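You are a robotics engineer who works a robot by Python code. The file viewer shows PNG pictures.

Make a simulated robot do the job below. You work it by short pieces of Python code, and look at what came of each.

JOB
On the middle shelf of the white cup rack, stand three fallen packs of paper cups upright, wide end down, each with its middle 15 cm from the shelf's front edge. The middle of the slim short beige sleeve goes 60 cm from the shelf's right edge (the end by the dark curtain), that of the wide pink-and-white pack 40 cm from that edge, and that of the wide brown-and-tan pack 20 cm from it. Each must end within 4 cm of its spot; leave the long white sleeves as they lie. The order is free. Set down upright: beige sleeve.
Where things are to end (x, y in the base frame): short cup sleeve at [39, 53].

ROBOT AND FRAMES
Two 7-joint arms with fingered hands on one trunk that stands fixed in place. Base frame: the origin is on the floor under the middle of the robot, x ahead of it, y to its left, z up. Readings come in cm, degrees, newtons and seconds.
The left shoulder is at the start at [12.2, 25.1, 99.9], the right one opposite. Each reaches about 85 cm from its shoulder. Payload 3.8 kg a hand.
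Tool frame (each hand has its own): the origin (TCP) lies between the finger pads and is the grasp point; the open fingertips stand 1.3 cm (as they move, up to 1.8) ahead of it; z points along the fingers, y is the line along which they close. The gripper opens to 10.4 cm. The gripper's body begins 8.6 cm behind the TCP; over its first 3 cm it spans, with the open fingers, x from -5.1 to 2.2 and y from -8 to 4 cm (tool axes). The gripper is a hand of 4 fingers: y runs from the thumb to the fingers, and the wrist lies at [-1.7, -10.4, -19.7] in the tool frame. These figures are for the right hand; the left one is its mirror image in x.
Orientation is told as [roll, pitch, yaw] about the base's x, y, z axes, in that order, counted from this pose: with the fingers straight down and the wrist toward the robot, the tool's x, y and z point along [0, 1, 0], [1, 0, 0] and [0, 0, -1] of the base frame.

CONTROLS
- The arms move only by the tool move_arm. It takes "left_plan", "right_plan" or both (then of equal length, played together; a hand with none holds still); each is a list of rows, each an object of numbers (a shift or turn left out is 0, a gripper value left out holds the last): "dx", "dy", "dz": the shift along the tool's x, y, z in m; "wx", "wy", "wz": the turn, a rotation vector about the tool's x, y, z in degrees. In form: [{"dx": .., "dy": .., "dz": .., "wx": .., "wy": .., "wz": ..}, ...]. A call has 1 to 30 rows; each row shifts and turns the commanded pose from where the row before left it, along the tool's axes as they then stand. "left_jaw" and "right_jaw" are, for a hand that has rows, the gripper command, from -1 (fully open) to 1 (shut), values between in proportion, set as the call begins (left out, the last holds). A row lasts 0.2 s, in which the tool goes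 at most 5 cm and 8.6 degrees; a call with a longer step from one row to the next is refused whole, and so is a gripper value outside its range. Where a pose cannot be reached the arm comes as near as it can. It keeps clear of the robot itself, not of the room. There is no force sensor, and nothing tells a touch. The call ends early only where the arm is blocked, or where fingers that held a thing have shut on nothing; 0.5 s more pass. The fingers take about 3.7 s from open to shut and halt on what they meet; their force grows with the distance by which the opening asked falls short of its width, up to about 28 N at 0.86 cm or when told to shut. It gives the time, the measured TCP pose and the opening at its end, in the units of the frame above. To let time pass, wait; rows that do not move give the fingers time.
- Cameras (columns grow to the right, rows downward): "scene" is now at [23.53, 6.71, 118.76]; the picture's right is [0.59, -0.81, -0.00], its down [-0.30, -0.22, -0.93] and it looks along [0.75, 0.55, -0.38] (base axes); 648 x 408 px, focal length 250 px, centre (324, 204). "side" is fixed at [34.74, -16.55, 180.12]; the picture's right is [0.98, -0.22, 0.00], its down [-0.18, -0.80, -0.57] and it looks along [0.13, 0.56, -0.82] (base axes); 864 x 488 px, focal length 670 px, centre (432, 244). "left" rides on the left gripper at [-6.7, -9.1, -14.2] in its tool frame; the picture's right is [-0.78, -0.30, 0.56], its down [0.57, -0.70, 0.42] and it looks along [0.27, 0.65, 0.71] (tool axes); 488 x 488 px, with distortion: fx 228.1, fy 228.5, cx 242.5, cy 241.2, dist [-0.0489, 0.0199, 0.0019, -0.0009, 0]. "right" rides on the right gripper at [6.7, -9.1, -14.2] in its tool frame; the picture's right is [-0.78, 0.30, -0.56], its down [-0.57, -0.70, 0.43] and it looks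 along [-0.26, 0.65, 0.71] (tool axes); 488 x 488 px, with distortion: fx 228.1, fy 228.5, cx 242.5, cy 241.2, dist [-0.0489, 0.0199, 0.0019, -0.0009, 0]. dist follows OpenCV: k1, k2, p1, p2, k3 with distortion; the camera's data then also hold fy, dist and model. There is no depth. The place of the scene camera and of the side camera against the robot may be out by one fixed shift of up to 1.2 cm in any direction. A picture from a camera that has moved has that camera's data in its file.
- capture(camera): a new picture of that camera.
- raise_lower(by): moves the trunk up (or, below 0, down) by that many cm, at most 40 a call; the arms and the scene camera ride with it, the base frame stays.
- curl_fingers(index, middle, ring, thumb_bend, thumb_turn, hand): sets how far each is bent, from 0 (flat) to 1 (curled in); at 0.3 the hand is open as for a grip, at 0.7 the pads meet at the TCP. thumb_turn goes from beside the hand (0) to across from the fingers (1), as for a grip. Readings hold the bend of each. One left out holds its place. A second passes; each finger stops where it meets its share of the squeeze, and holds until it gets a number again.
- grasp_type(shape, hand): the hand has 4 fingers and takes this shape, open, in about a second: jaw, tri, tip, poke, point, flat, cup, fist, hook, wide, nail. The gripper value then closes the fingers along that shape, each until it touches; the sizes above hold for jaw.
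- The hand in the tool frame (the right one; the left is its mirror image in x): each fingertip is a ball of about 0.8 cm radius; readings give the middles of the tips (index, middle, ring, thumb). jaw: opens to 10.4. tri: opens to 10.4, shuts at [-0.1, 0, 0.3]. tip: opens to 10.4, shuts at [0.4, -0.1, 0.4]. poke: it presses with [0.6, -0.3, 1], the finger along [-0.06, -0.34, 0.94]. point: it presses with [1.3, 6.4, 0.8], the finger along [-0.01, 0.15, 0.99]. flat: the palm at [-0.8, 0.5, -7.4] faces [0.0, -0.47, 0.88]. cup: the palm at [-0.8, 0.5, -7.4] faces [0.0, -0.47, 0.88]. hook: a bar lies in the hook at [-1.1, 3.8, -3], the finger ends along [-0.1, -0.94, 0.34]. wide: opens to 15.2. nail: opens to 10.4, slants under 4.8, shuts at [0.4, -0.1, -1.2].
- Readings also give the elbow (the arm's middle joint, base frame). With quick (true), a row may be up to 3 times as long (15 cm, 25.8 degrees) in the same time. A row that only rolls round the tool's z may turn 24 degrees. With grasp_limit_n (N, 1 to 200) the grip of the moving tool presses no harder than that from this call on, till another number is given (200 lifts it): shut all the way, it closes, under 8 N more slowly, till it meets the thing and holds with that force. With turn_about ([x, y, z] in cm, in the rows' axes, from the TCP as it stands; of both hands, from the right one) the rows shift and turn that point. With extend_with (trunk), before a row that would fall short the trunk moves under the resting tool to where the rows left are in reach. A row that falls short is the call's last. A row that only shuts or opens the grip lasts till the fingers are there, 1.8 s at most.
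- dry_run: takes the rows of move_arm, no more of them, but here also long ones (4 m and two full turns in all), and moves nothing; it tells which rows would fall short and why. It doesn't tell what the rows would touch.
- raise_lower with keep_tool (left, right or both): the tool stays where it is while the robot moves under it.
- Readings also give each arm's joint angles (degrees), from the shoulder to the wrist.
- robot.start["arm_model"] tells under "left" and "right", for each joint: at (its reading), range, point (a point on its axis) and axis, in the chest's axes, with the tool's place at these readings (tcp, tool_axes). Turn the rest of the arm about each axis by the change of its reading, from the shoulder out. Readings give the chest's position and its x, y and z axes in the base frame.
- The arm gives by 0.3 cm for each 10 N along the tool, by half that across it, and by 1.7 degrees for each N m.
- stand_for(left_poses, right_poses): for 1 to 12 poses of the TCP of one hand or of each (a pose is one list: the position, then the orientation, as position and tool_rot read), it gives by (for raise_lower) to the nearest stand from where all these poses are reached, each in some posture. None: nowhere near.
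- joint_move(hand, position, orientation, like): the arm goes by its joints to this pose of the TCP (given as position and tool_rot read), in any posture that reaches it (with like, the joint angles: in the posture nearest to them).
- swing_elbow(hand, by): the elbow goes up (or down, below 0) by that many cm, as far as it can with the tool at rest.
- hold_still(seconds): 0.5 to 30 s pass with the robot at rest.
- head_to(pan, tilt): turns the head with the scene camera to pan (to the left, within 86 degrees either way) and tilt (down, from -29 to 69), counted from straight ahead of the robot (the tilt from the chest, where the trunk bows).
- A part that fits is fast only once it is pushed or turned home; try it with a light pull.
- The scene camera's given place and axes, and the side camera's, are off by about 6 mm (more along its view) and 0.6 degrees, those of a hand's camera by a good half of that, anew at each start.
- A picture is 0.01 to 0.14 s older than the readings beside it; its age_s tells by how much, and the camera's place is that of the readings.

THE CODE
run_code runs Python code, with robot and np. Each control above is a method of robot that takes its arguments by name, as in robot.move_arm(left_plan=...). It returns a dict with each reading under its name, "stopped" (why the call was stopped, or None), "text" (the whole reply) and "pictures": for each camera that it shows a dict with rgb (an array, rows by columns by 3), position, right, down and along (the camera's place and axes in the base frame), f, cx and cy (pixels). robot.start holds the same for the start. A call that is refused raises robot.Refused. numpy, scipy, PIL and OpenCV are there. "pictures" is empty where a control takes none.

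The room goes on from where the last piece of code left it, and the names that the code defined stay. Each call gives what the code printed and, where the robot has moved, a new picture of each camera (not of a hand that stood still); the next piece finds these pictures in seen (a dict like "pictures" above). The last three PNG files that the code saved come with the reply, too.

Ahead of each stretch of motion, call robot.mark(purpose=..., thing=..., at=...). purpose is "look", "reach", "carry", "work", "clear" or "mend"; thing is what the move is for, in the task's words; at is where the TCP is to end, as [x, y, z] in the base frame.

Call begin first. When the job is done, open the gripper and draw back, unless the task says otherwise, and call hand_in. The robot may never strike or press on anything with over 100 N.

Request:
begin()

```text
The code runs in /workdir/runs/start0.
time: 0.0
left_position: [34.27, 46.37, 104.66]
left_tool_rot: [0.0, 0.2, -0.1]
left_width: 10.35
left_shape: jaw
left_bend: [0.3, 0.3, 0.3, 0.3, 0.98]
left_fingertips: [[-1.24, 5.87, 0.28], [1.04, 6.08, 0.45], [3.48, 5.96, 0.0], [-0.01, -6.02, 0.03]]
left_joint angles: [-9.2, 82.7, 90.6, 121.8, 102.7, -115.6, 27.3]
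left_elbow: [11.63, 57.33, 98.76]
right_position: [42.7, 6.84, 107.34]
right_tool_rot: [-0.1, 0.1, 0.0]
right_width: 10.37
right_shape: jaw
right_bend: [0.3, 0.3, 0.3, 0.3, 0.98]
right_fingertips: [[1.17, 5.9, 0.33], [-1.08, 5.96, 0.41], [-3.49, 5.91, 0.04], [0.0, -6.0, 0.13]]
right_joint angles: [137.3, 0.0, -66.4, 98.4, -92.6, 114.1, -83.4]
right_elbow: [39.1, -22.19, 117.76]
trunk travel left (down, up): [-15.4, 60.2]
chest position: [10.68, 0.05, 100.26]
chest axes: [[0.9606, -0.0001, -0.278], [-0.0004, 1.0, -0.0018], [0.278, 0.0018, 0.9606]]
head pan, tilt: [36.4, 21.9]
at 0 s; pictures: scene, right, left, side
```

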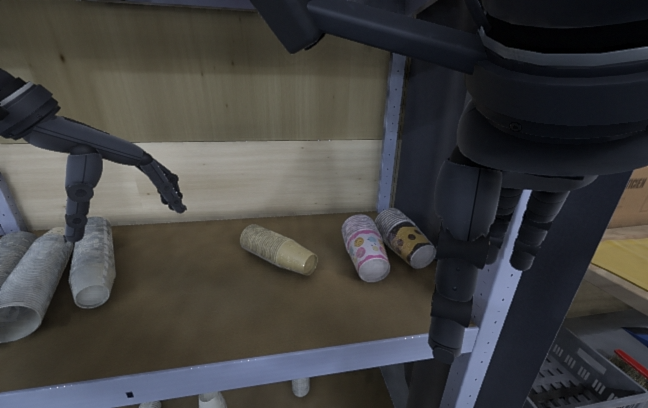

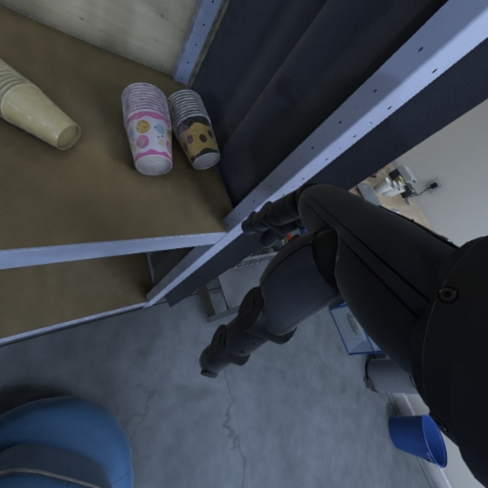

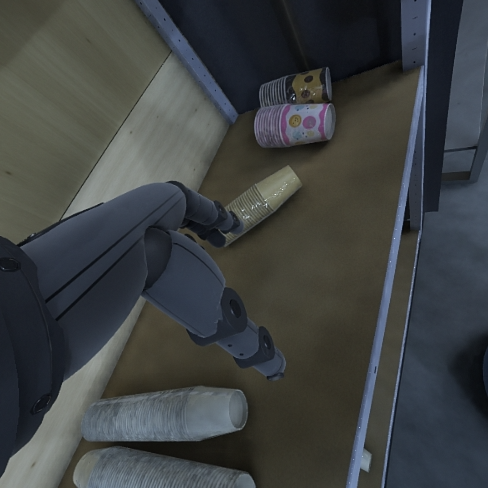

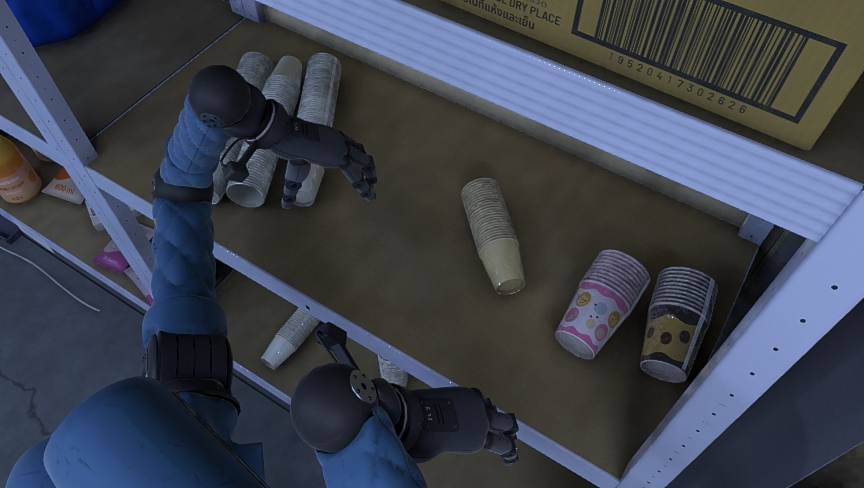

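```python
from PIL import Image
import cv2, json
s=robot.start
print(s.keys())
for k,p in s['pictures'].items():
    print(k,{a:b for a,b in p.items() if a!='rgb'})
    im=Image.fromarray(p['rgb']); im.save(f's0_{k}.png')
print(s['arm_model'])
import os; print(os.getcwd(), os.listdir('.'))
for k in ['scene','side','left']:
    im=Image.fromarray(s['pictures'][k]['rgb']); im.resize((im.width*2,im.height*2),Image.LANCZOS).save(f'b_{k}.png')
```

```text
dict_keys(['stopped', 'text', 'time', 'left_position', 'left_tool_rot', 'left_width', 'left_shape', 'left_bend', 'left_fingertips', 'left_joint angles', 'left_elbow', 'right_position', 'right_tool_rot', 'right_width', 'right_shape', 'right_bend', 'right_fingertips', 'right_joint angles', 'right_elbow', 'trunk travel left (down, up)', 'chest position', 'chest axes', 'head pan, tilt', 'pictures', 'arm_model'])
scene {'position': array([ 23.53,   6.71, 118.76]), 'right': array([ 5.931e-01, -8.051e-01, -8.000e-04]), 'down': array([-0.3033, -0.2225, -0.9266]), 'along': array([ 0.7458,  0.5498, -0.3762]), 'f': 249.8, 'cx': 324.0, 'cy': 204.0, 'age_s': 0.029}
right {'position': array([ 33.49,  13.48, 121.47]), 'right': array([ 0.2983, -0.7739,  0.5587]), 'down': array([-0.701 , -0.5749, -0.422 ]), 'along': array([ 0.6477, -0.2657, -0.714 ]), 'f': 228.1, 'cx': 242.5, 'cy': 241.2, 'fy': 228.5, 'dist': array([-0.0489,  0.0199,  0.0019, -0.0009,  0.    ]), 'model': 'radial', 'age_s': 0.037}
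left {'position': array([ 25.37,  39.59, 118.92]), 'right': array([-0.2962, -0.7765, -0.5561]), 'down': array([-0.7018,  0.5719, -0.4247]), 'along': array([ 0.6479,  0.2645, -0.7144]), 'f': 228.1, 'cx': 242.5, 'cy': 241.2, 'fy': 228.5, 'dist': array([-0.0489,  0.0199,  0.0019, -0.0009,  0.    ]), 'model': 'radial', 'age_s': 0.037}
side {'position': array([ 34.74, -16.55, 180.12]), 'right': array([ 0.9758, -0.2188,  0.    ]), 'down': array([-0.1791, -0.7986, -0.5747]), 'along': array([ 0.1257,  0.5607, -0.8184]), 'f': 670.4, 'cx': 432.0, 'cy': 244.0, 'age_s': 0.029}
{'left': {'at': [-9.17, 82.71, 90.61, 121.76, 102.65, -115.59, 27.3], 'range': [[-66.0, 170.0], [-23.0, 147.0], [-147.0, 147.0], [2.0, 144.0], [-164.0, 164.0], [-115.0, 115.0], [-172.0, 172.0]], 'point': [[1.6, 17.99, 0.05], [1.59, 24.89, 0.06], [1.4, 34.48, -1.14], [1.37, 57.25, -1.02], [2.81, 55.98, 8.76], [5.5, 47.56, 26.97], [9.91, 47.57, 23.68]], 'axis': [[0.0005, -1.0, -0.0017], [0.9878, 0.0007, -0.1556], [0.0202, -0.9921, 0.1236], [0.9894, 0.0021, -0.1452], [-0.1329, 0.4157, -0.8997], [-0.2738, -0.8879, -0.3698], [-0.8017, -0.0017, 0.5977]], 'slides': [False, False, False, False, False, False, False], 'tcp': [21.04, 45.93, 11.03], 'tool_axes': [[-0.0003, 1.0, 0.0023], [0.9598, -0.0003, 0.2806], [0.2806, 0.0023, -0.9598]]}, 'right': {'at': [137.28, 0.03, -66.42, 98.42, -92.61, 114.08, -83.38], 'range': [[-66.0, 170.0], [-23.0, 147.0], [-147.0, 147.0], [2.0, 144.0], [-164.0, 164.0], [-115.0, 115.0], [-172.0, 172.0]], 'point': [[1.62, -18.34, -0.01], [1.62, -25.24, -0.02], [8.15, -25.26, 7.11], [22.53, -22.58, 24.55], [20.66, -13.56, 28.36], [12.75, 4.78, 31.62], [17.16, 4.79, 28.34]], 'axis': [[0.0005, -1.0, -0.0017], [0.7372, 0.0015, -0.6757], [0.6757, -0.0014, 0.7372], [-0.6756, -0.4014, 0.6185], [-0.3907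, 0.9063, 0.1614], [-0.5939, -0.1142, -0.7964], [0.8015, 0.0018, -0.5979]], 'slides': [False, False, False, False, False, False, False], 'tcp': [28.29, 6.51, 15.69], 'tool_axes': [[-0.0008, 1.0, 0.002], [0.9599, 0.0002, 0.2803], [0.2803, 0.0021, -0.9599]]}}
/workdir/runs/start0 ['now.json', '.link', '.new', '.mark', 's0_right.png', '.shown', 's0_scene.png', 'printed.txt', 'pics', 's0_side.png', 's0_left.png']
at 0 s; pictures: b_scene.png, b_side.png, b_left.png
```

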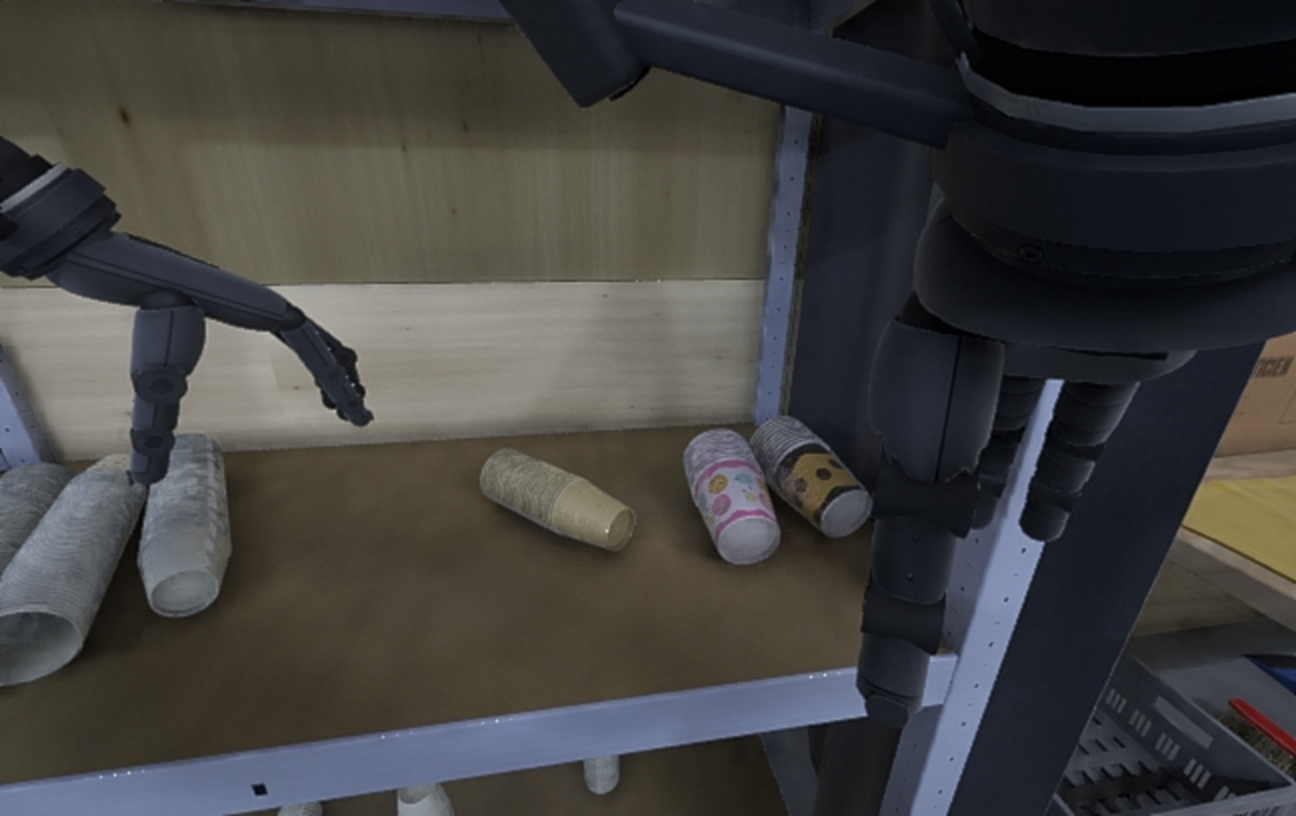

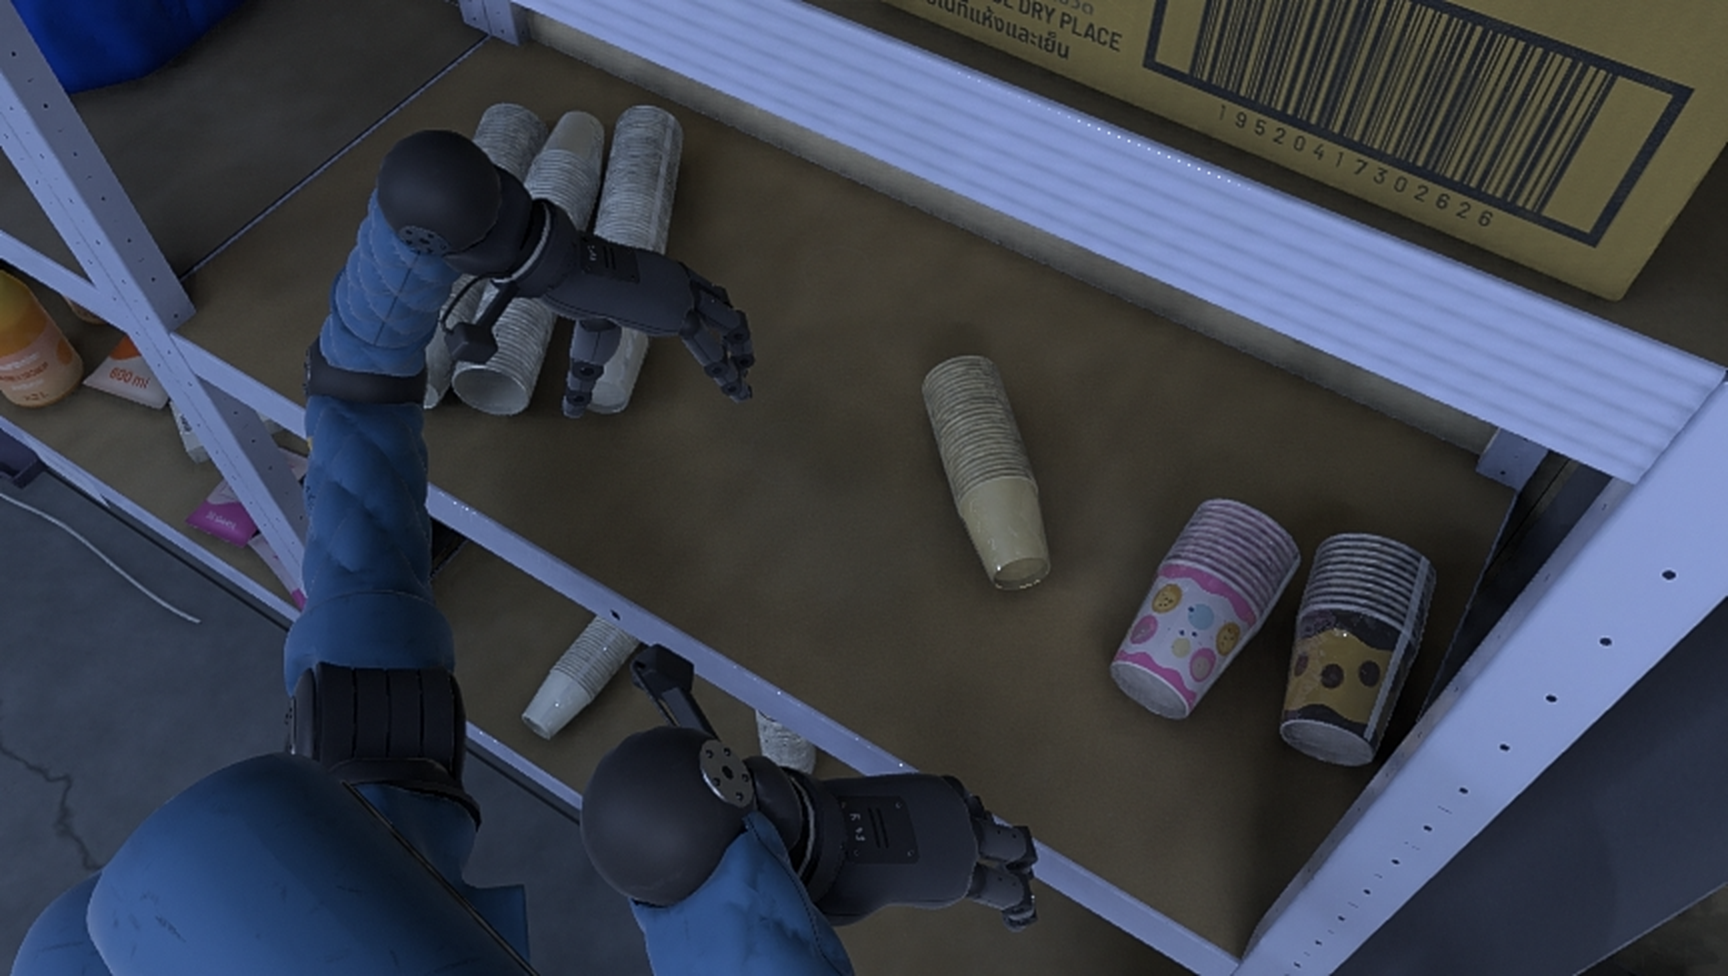

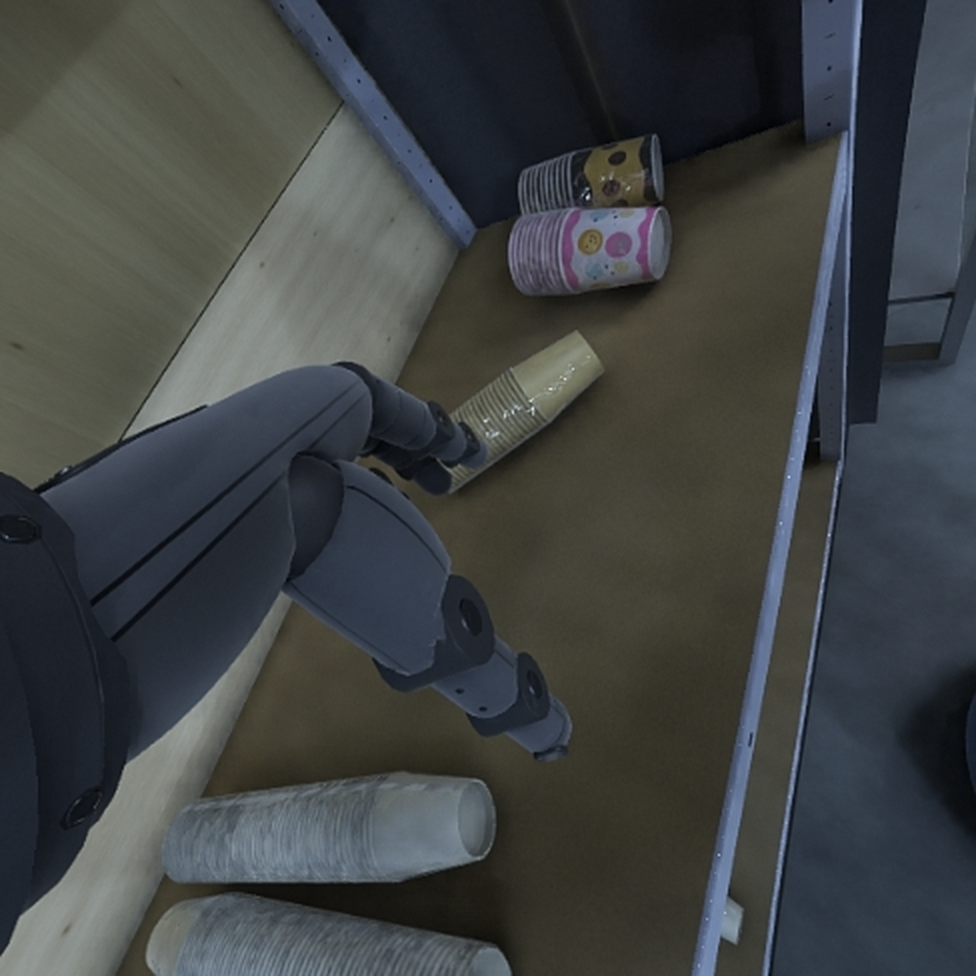

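```python
from scipy.spatial.transform import Rotation as Rot
from scipy.optimize import least_squares
from PIL import ImageDraw
np.set_printoptions(precision=2,suppress=True,linewidth=150)
P0=s['pictures']
def Kof(p): return np.array([[p['f'],0,p['cx']],[0,p.get('fy',p['f']),p['cy']],[0,0,1.]])
def Rof(p):
    R=np.array([p['right'],p['down'],p['along']],float); u,_,v=np.linalg.svd(R); return u@v
def ray(p,uv):
    d=p.get('dist',None)
    if d is None: d=np.zeros(5)
    n=cv2.undistortPoints(np.array([[uv]],float),Kof(p),np.array(d,float))[0,0]
    r=Rof(p).T@np.array([n[0],n[1],1.]); return np.array(p['position'],float),r/np.linalg.norm(r)
def proj(p,X):
    X=np.atleast_2d(np.array(X,float)); c=(X-p['position'])@Rof(p).T
    d=p.get('dist',None)
    if d is None: d=np.zeros(5)
    uv,_=cv2.projectPoints(c,np.zeros(3),np.zeros(3),Kof(p),np.array(d,float)); return uv[:,0]
def tri(obs):
    A=np.zeros((3,3));b=np.zeros(3)
    for p,uv in obs:
        o,r=ray(p,uv); M=np.eye(3)-np.outer(r,r); A+=M;b+=M@o
    X=np.linalg.solve(A,b)
    return X,[proj(p,X)[0]-uv for p,uv in obs]
def onz(p,uv,z):
    o,r=ray(p,uv); return o+r*(z-o[2])/r[2]
def crop(p,box,sc,name,pts=None,lines=None,gamma=0.75,grid=20):
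    x0,y0,x1,y1=box
    a=(255*(p['rgb']/255.)**gamma).astype(np.uint8)
    im=Image.fromarray(a).crop(box).resize(((x1-x0)*sc,(y1-y0)*sc),Image.BICUBIC)
    d=ImageDraw.Draw(im)
    T=lambda u,v:((u-x0+.5)*sc,(v-y0+.5)*sc)
    if grid:
        for x in range((x0//grid+1)*grid,x1,grid):
            d.line([T(x,y0),T(x,y0+2)],fill='yellow'); d.text(T(x,y0+2),str(x),fill='yellow')
        for y in range((y0//grid+1)*grid,y1,grid):
            d.line([T(x0,y),T(x0+2,y)],fill='yellow'); d.text(T(x0+2,y),str(y),fill='yellow')
        for x in range((x0//grid+1)*grid,x1,grid):
            for y in range((y0//grid+1)*grid,y1,grid):
                u,v=T(x,y); d.ellipse([u-1,v-1,u+1,v+1],fill='yellow')
    if pts is not None:
        for q in pts:
            u,v=T(*q); d.ellipse([u-2,v-2,u+2,v+2],fill='red')
    if lines is not None:
        for L in lines: d.line([T(*q) for q in L],fill=(0,255,0))
    im.save(name)
crop(P0['side'],(440,150,864,488),3,'c1.png')
crop(P0['scene'],(220,170,520,408),4,'c2.png')
crop(P0['right'],(0,0,300,320),4,'c3.png')
```

```text
at 0 s; pictures: c1.png, c2.png, c3.png
```

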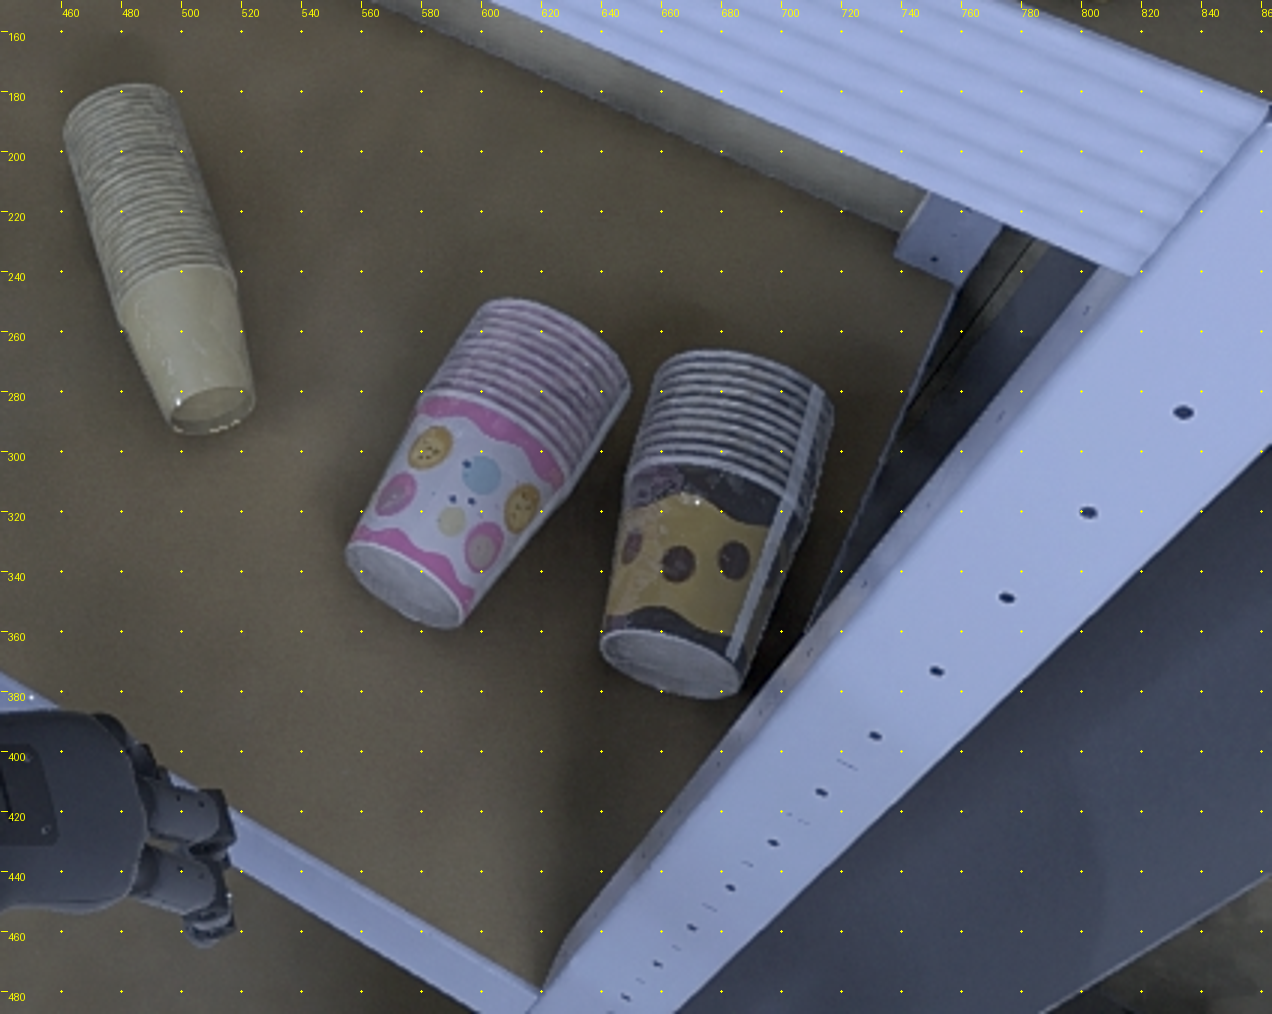

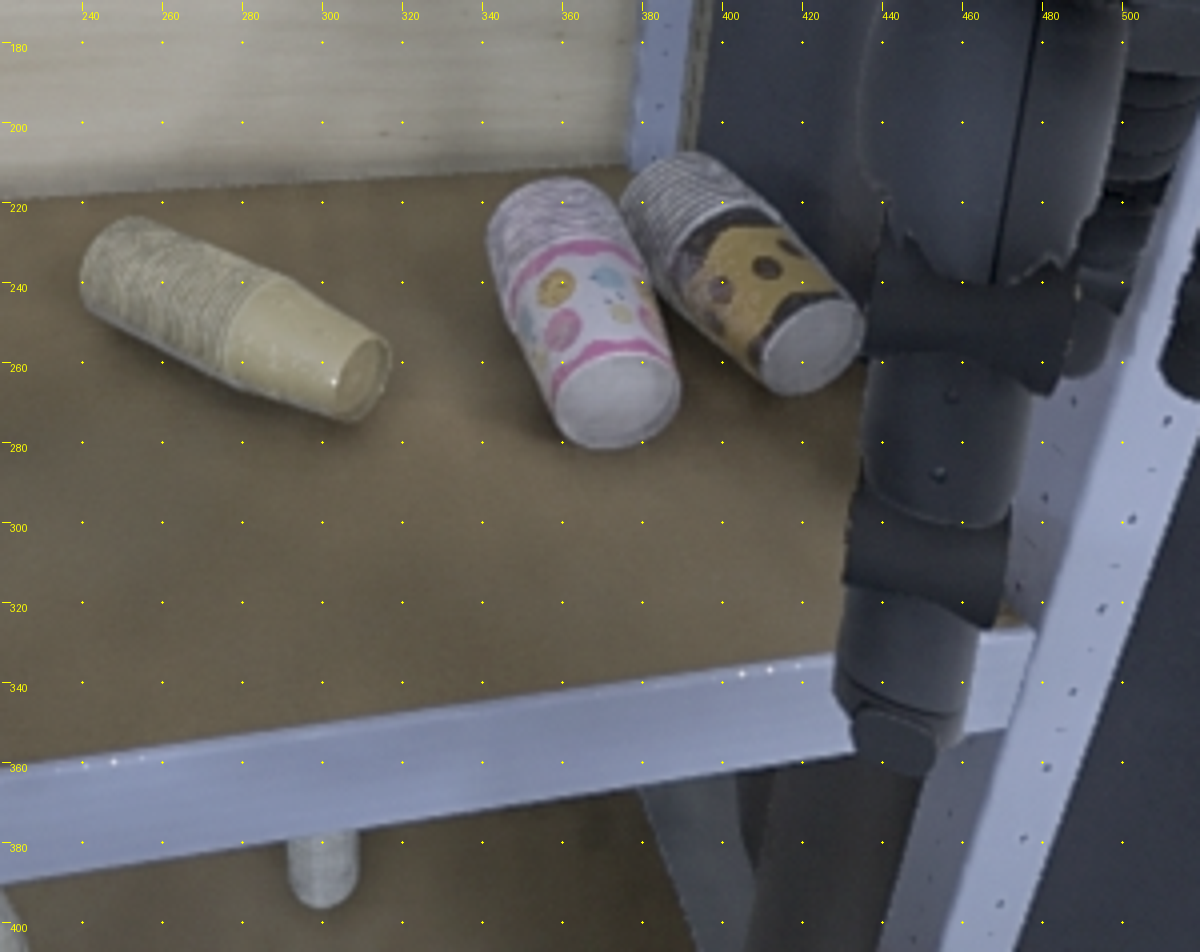

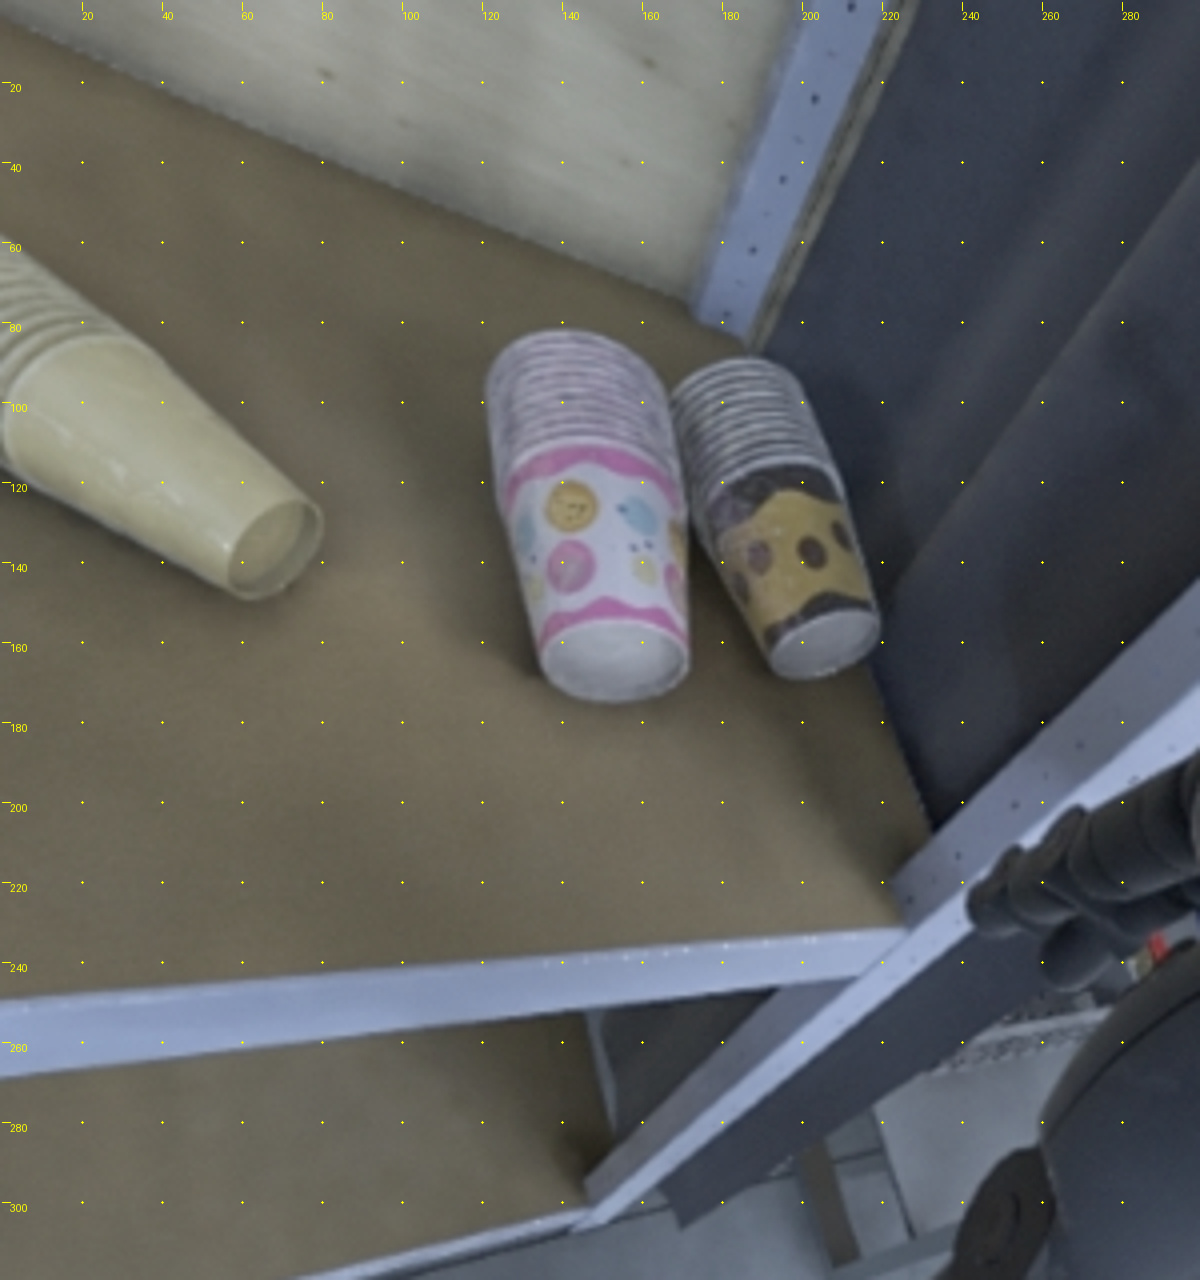

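```python
crop(P0['left'],(180,20,460,280),4,'c1.png')
crop(P0['side'],(0,0,440,400),3,'c2.png')
crop(P0['scene'],(0,0,420,408),3,'c3.png')
```

```text
at 0 s; pictures: c1.png, c2.png, c3.png
```

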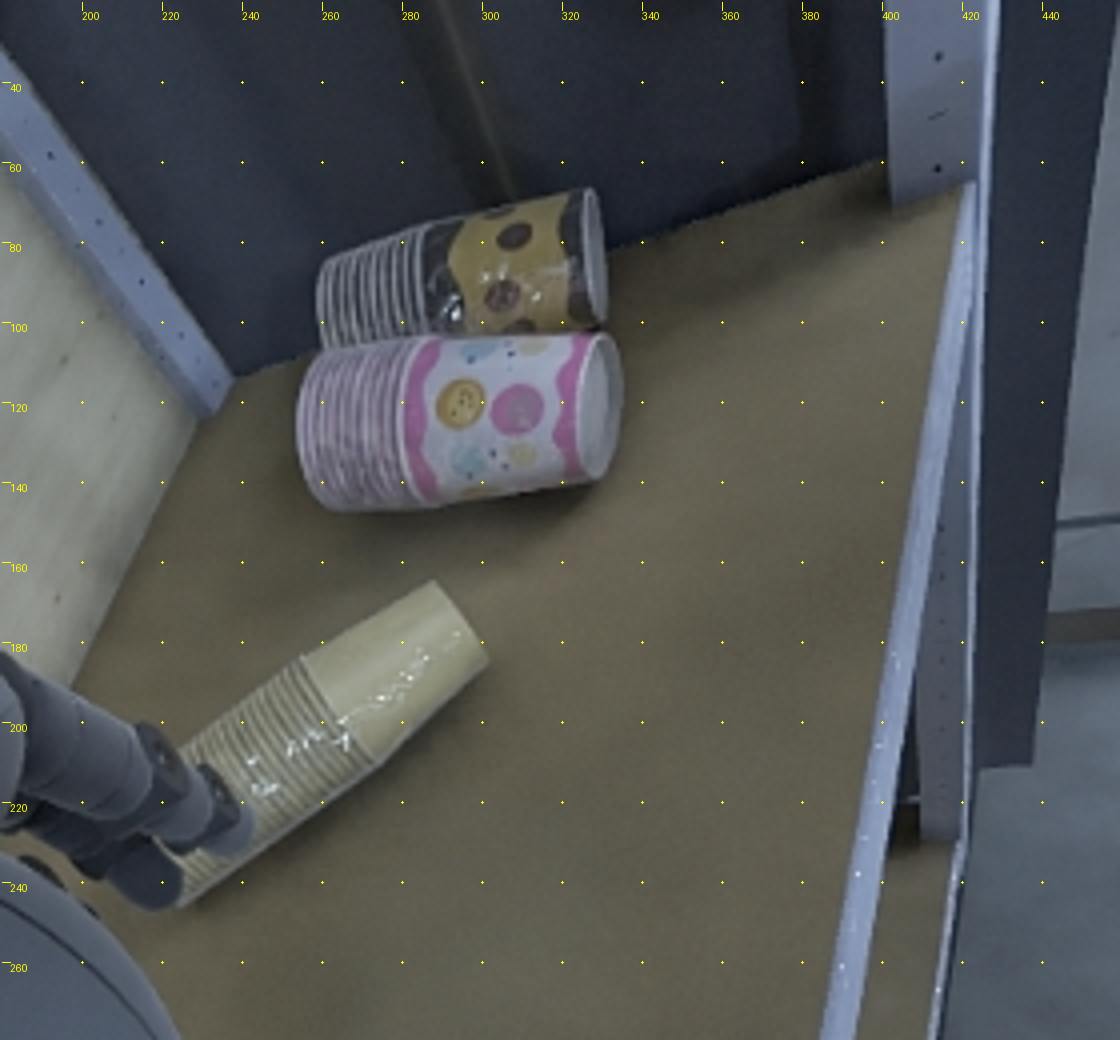

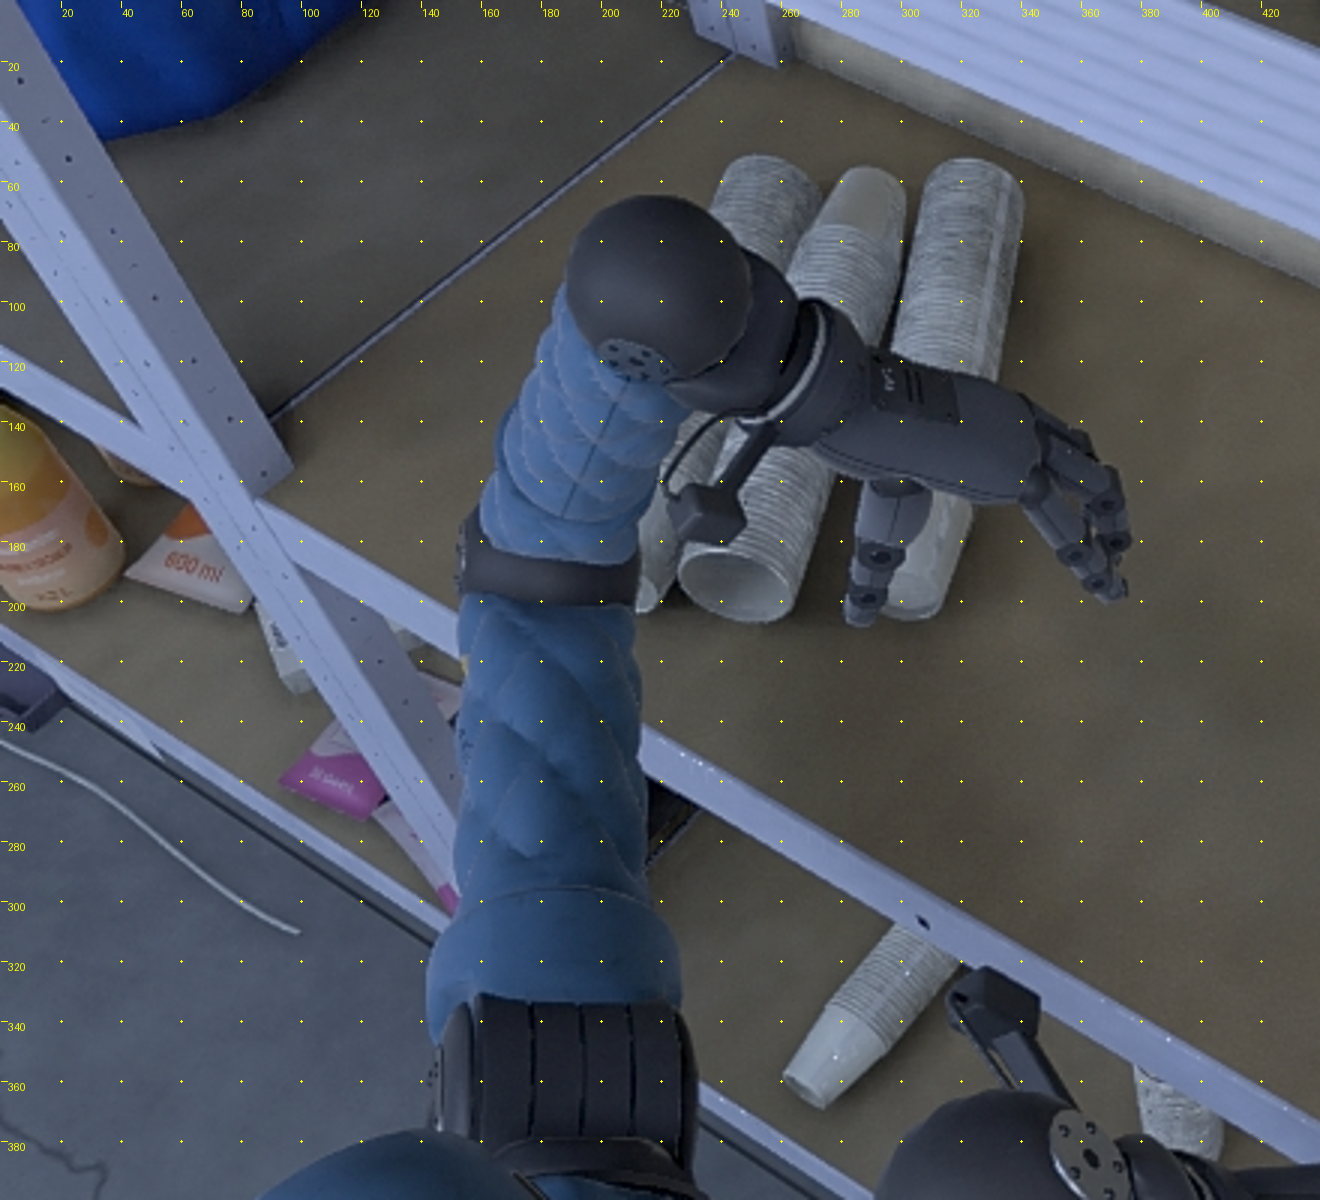

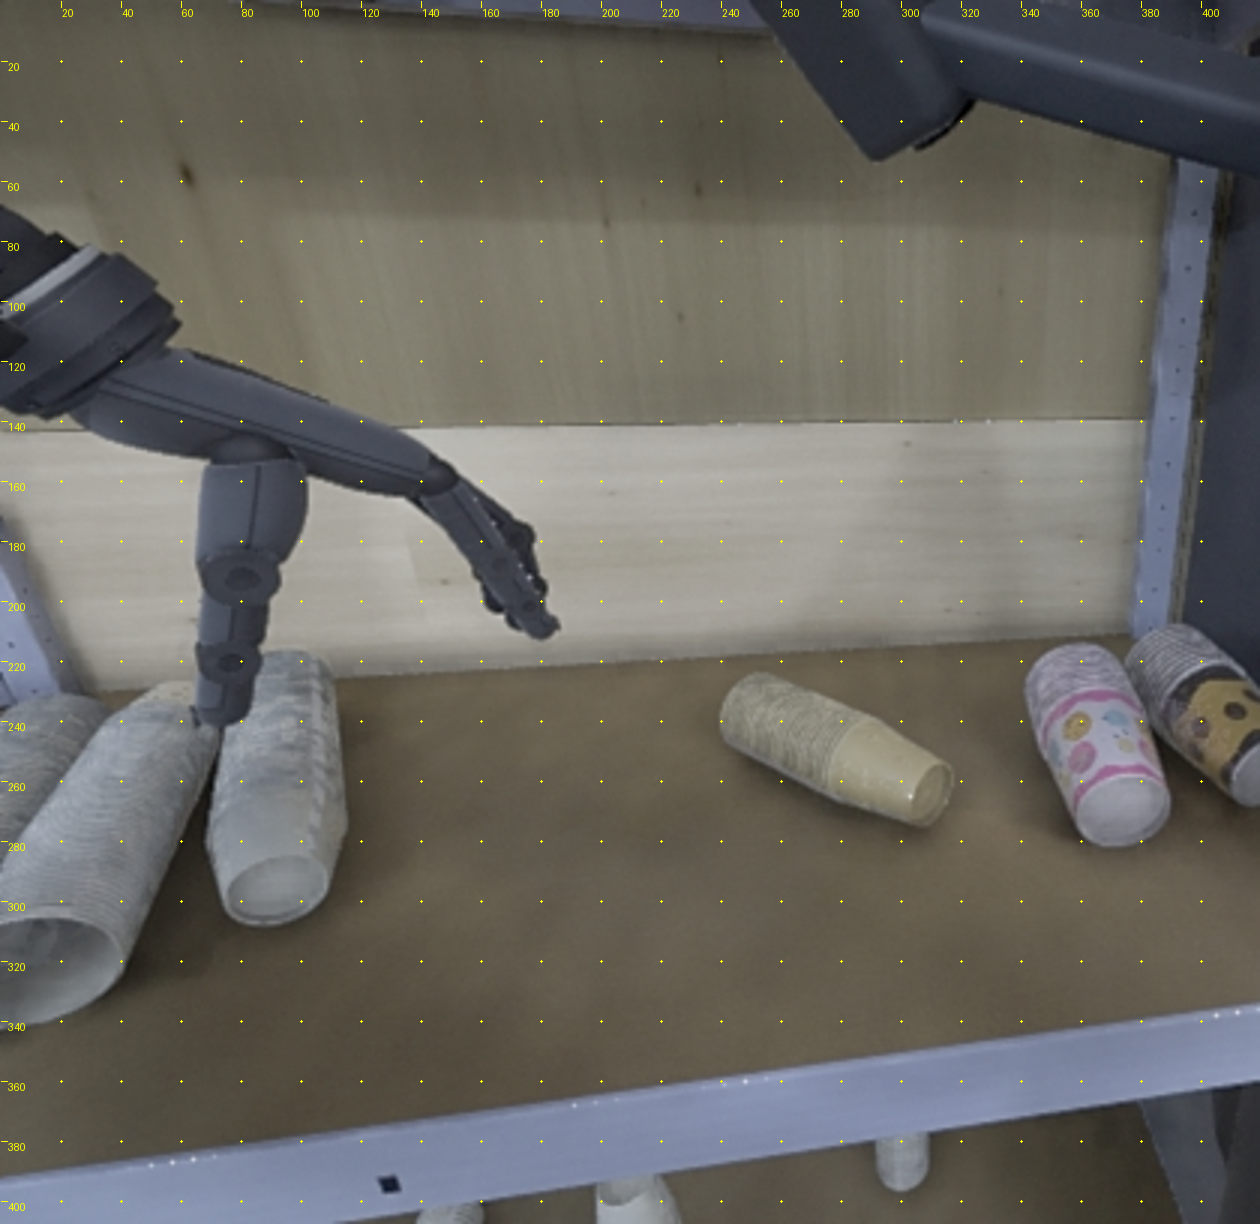

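```python
L={
'beige_end':dict(side=(510.3,286),scene=(309.8,264),right=(68.3,136.7),left=(294.8,174.5)),
'pink_end':dict(side=(574.5,344.5),scene=(373.7,269.8),right=(153.3,164.3),left=(329.8,121)),
'brown_end':dict(side=(663,371),scene=(422.5,256),right=(205.5,160.5),left=(328,83.5)),
'pink_smiley':dict(side=(583,298.7),scene=(358.5,241.3),right=(142.3,126),left=(294.5,120.3)),
'pink_dot':dict(side=(571.3,314.3),scene=(360,251.8),right=(142,141.3),left=(308.7,121.8)),
'brown_dot':dict(side=(665.7,337.3),scene=(411,236),right=(202.3,137.3),left=(308,78)),
'post_back':dict(side=(738,235),right=(173,78),left=(232,124)),
'post_front':dict(scene=(477.5,327),right=(227,231.5),left=(422,65.5),side=(620,480)),
'hole':dict(side=(307,307),scene=(129.3,394.3),left=(375.5,369.5)),
'post_in':dict(right=(222,219.5),left=(402.3,71.5)),
'white_end':dict(scene=(91.5,296),left=(238.5,410)),
'knot':dict(scene=(302,147.5),left=(130.5,132)),
}
X0={}
for k,v in L.items():
    X,e=tri([(P0[c],uv) for c,uv in v.items()]); X0[k]=X; print(k,X,dict(zip(v,[np.round(a,1) for a in e])))
```

```text
beige_end [59.65 36.06 86.81] {'side': array([0.4, 1.9]), 'scene': array([ 4.3, -5.1]), 'right': array([-6.4,  1. ]), 'left': array([1.1, 3. ])}
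pink_end [66.29 24.05 86.64] {'side': array([-0.2,  1.1]), 'scene': array([ 3.7, -5.4]), 'right': array([-3.7,  2.1]), 'left': array([0.6, 2.7])}
brown_end [77.89 17.19 86.42] {'side': array([-0.6,  0.2]), 'scene': array([ 3.3, -4.4]), 'right': array([-2.5,  1.5]), 'left': array([0.5, 2.5])}
pink_smiley [68.98 29.46 90.35] {'side': array([0.1, 1.7]), 'scene': array([ 3.4, -4.6]), 'right': array([-4.5,  1. ]), 'left': array([0.8, 2.5])}
pink_dot [66.62 27.7  89.47] {'side': array([0.1, 1.6]), 'scene': array([ 3.7, -4.9]), 'right': array([-4.6,  1. ]), 'left': array([1. , 2.6])}
brown_dot [78.65 20.63 90.29] {'side': array([-0.7,  1.1]), 'scene': array([ 3.3, -4.4]), 'right': array([-2.9,  1.1]), 'left': array([0.5, 2.7])}
post_back [103.2   39.64  83.56] {'side': array([ 0.7, -0.2]), 'right': array([-0.9,  0. ]), 'left': array([ 0.3, -0.5])}
post_front [66.77  4.08 82.96] {'scene': array([ 3.3, -6.5]), 'right': array([-3.6,  2.3]), 'left': array([0.6, 1.8]), 'side': array([0.5, 1. ])}
hole [26.41 43.61 79.65] {'side': array([0.8, 2.2]), 'scene': array([ 6.6, -7.7]), 'left': array([4.3, 8.6])}
post_in [69.77  5.95 83.05] {'right': array([-0.2,  0.6]), 'left': array([-0.6, -0.4])}
white_end [28.3  62.01 86.34] {'scene': array([ 7. , -3.9]), 'left': array([2.7, 8.6])}
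knot [ 82.2   58.26 106.73] {'scene': array([ 0.2, -2.6]), 'left': array([3.1, 2.7])}
at 0 s; pictures: none, as the robot has not moved
```

```python
R0=np.array([[0,1,0],[1,0,0],[0,0,-1.]]).T
def rpy2R(r): return Rot.from_euler('xyz',r,degrees=True).as_matrix()@R0
def R2rpy(R): return Rot.from_matrix(R@R0.T).as_euler('xyz',degrees=True)
def pose(st,h): return np.array(st[h+'_position'],float),rpy2R(st[h+'_tool_rot'])
def tips(st,h):
    p,R=pose(st,h); return p+np.array(st[h+'_fingertips'])@R.T
TT=np.vstack([tips(s,'left'),tips(s,'right')])
for c in P0: print(c,proj(P0[c],TT))
def multi(items,name):
    ims=[]
    for i,(p,box,sc,pts,lines) in enumerate(items):
        crop(p,box,sc,'/tmp/t.png',pts,lines,gamma=0.55,grid=10); ims.append(Image.open('/tmp/t.png').copy())
    W=sum(i.width for i in ims);H=max(i.height for i in ims)
    o=Image.new('RGB',(W,H));x=0
    for i in ims:o.paste(i,(x,0));x+=i.width
    o.save(name)
multi([(P0['side'],(270,140,390,220),6,proj(P0['side'],TT),None),(P0['side'],(470,400,540,480),6,proj(P0['side'],TT),None)],'c1.png')
multi([(P0['scene'],(55,170,195,255),5,proj(P0['scene'],TT),None),(P0['scene'],(420,220,545,375),5,proj(P0['scene'],TT),None)],'c2.png')
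multi([(P0['left'],(190,190,300,390),5,proj(P0['left'],TT[:4]),None),(P0['right'],(190,190,300,390),5,proj(P0['right'],TT[4:]),None)],'c3.png')
```

```text
scene [[188.81 202.46]
 [183.19 199.95]
 [174.64 194.48]
 [ 86.53 226.97]
 [468.96 235.5 ]
 [496.76 243.21]
 [531.56 248.4 ]
 [459.41 321.03]]
right [[-6.51e+03 -3.04e+03]
 [-1.08e+04 -5.30e+03]
 [-2.91e+04 -1.51e+04]
 [ 1.03e+13  2.30e+12]
 [ 2.49e+02  2.27e+02]
 [ 2.67e+02  2.41e+02]
 [ 2.87e+02  2.53e+02]
 [ 2.12e+02  3.64e+02]]
left [[  236.43   230.36]
 [  218.88   243.35]
 [  197.83   256.34]
 [  271.98   370.31]
 [  773.41  -399.65]
 [  940.11  -578.35]
 [ 1301.96  -985.84]
 [12455.65 -9045.68]]
side [[375.3  197.97]
 [374.16 186.68]
 [370.39 172.54]
 [291.98 204.18]
 [504.52 421.26]
 [510.66 440.65]
 [516.89 461.05]
 [402.58 453.89]]
at 0 s; pictures: c2.png, t.png, c3.png
```

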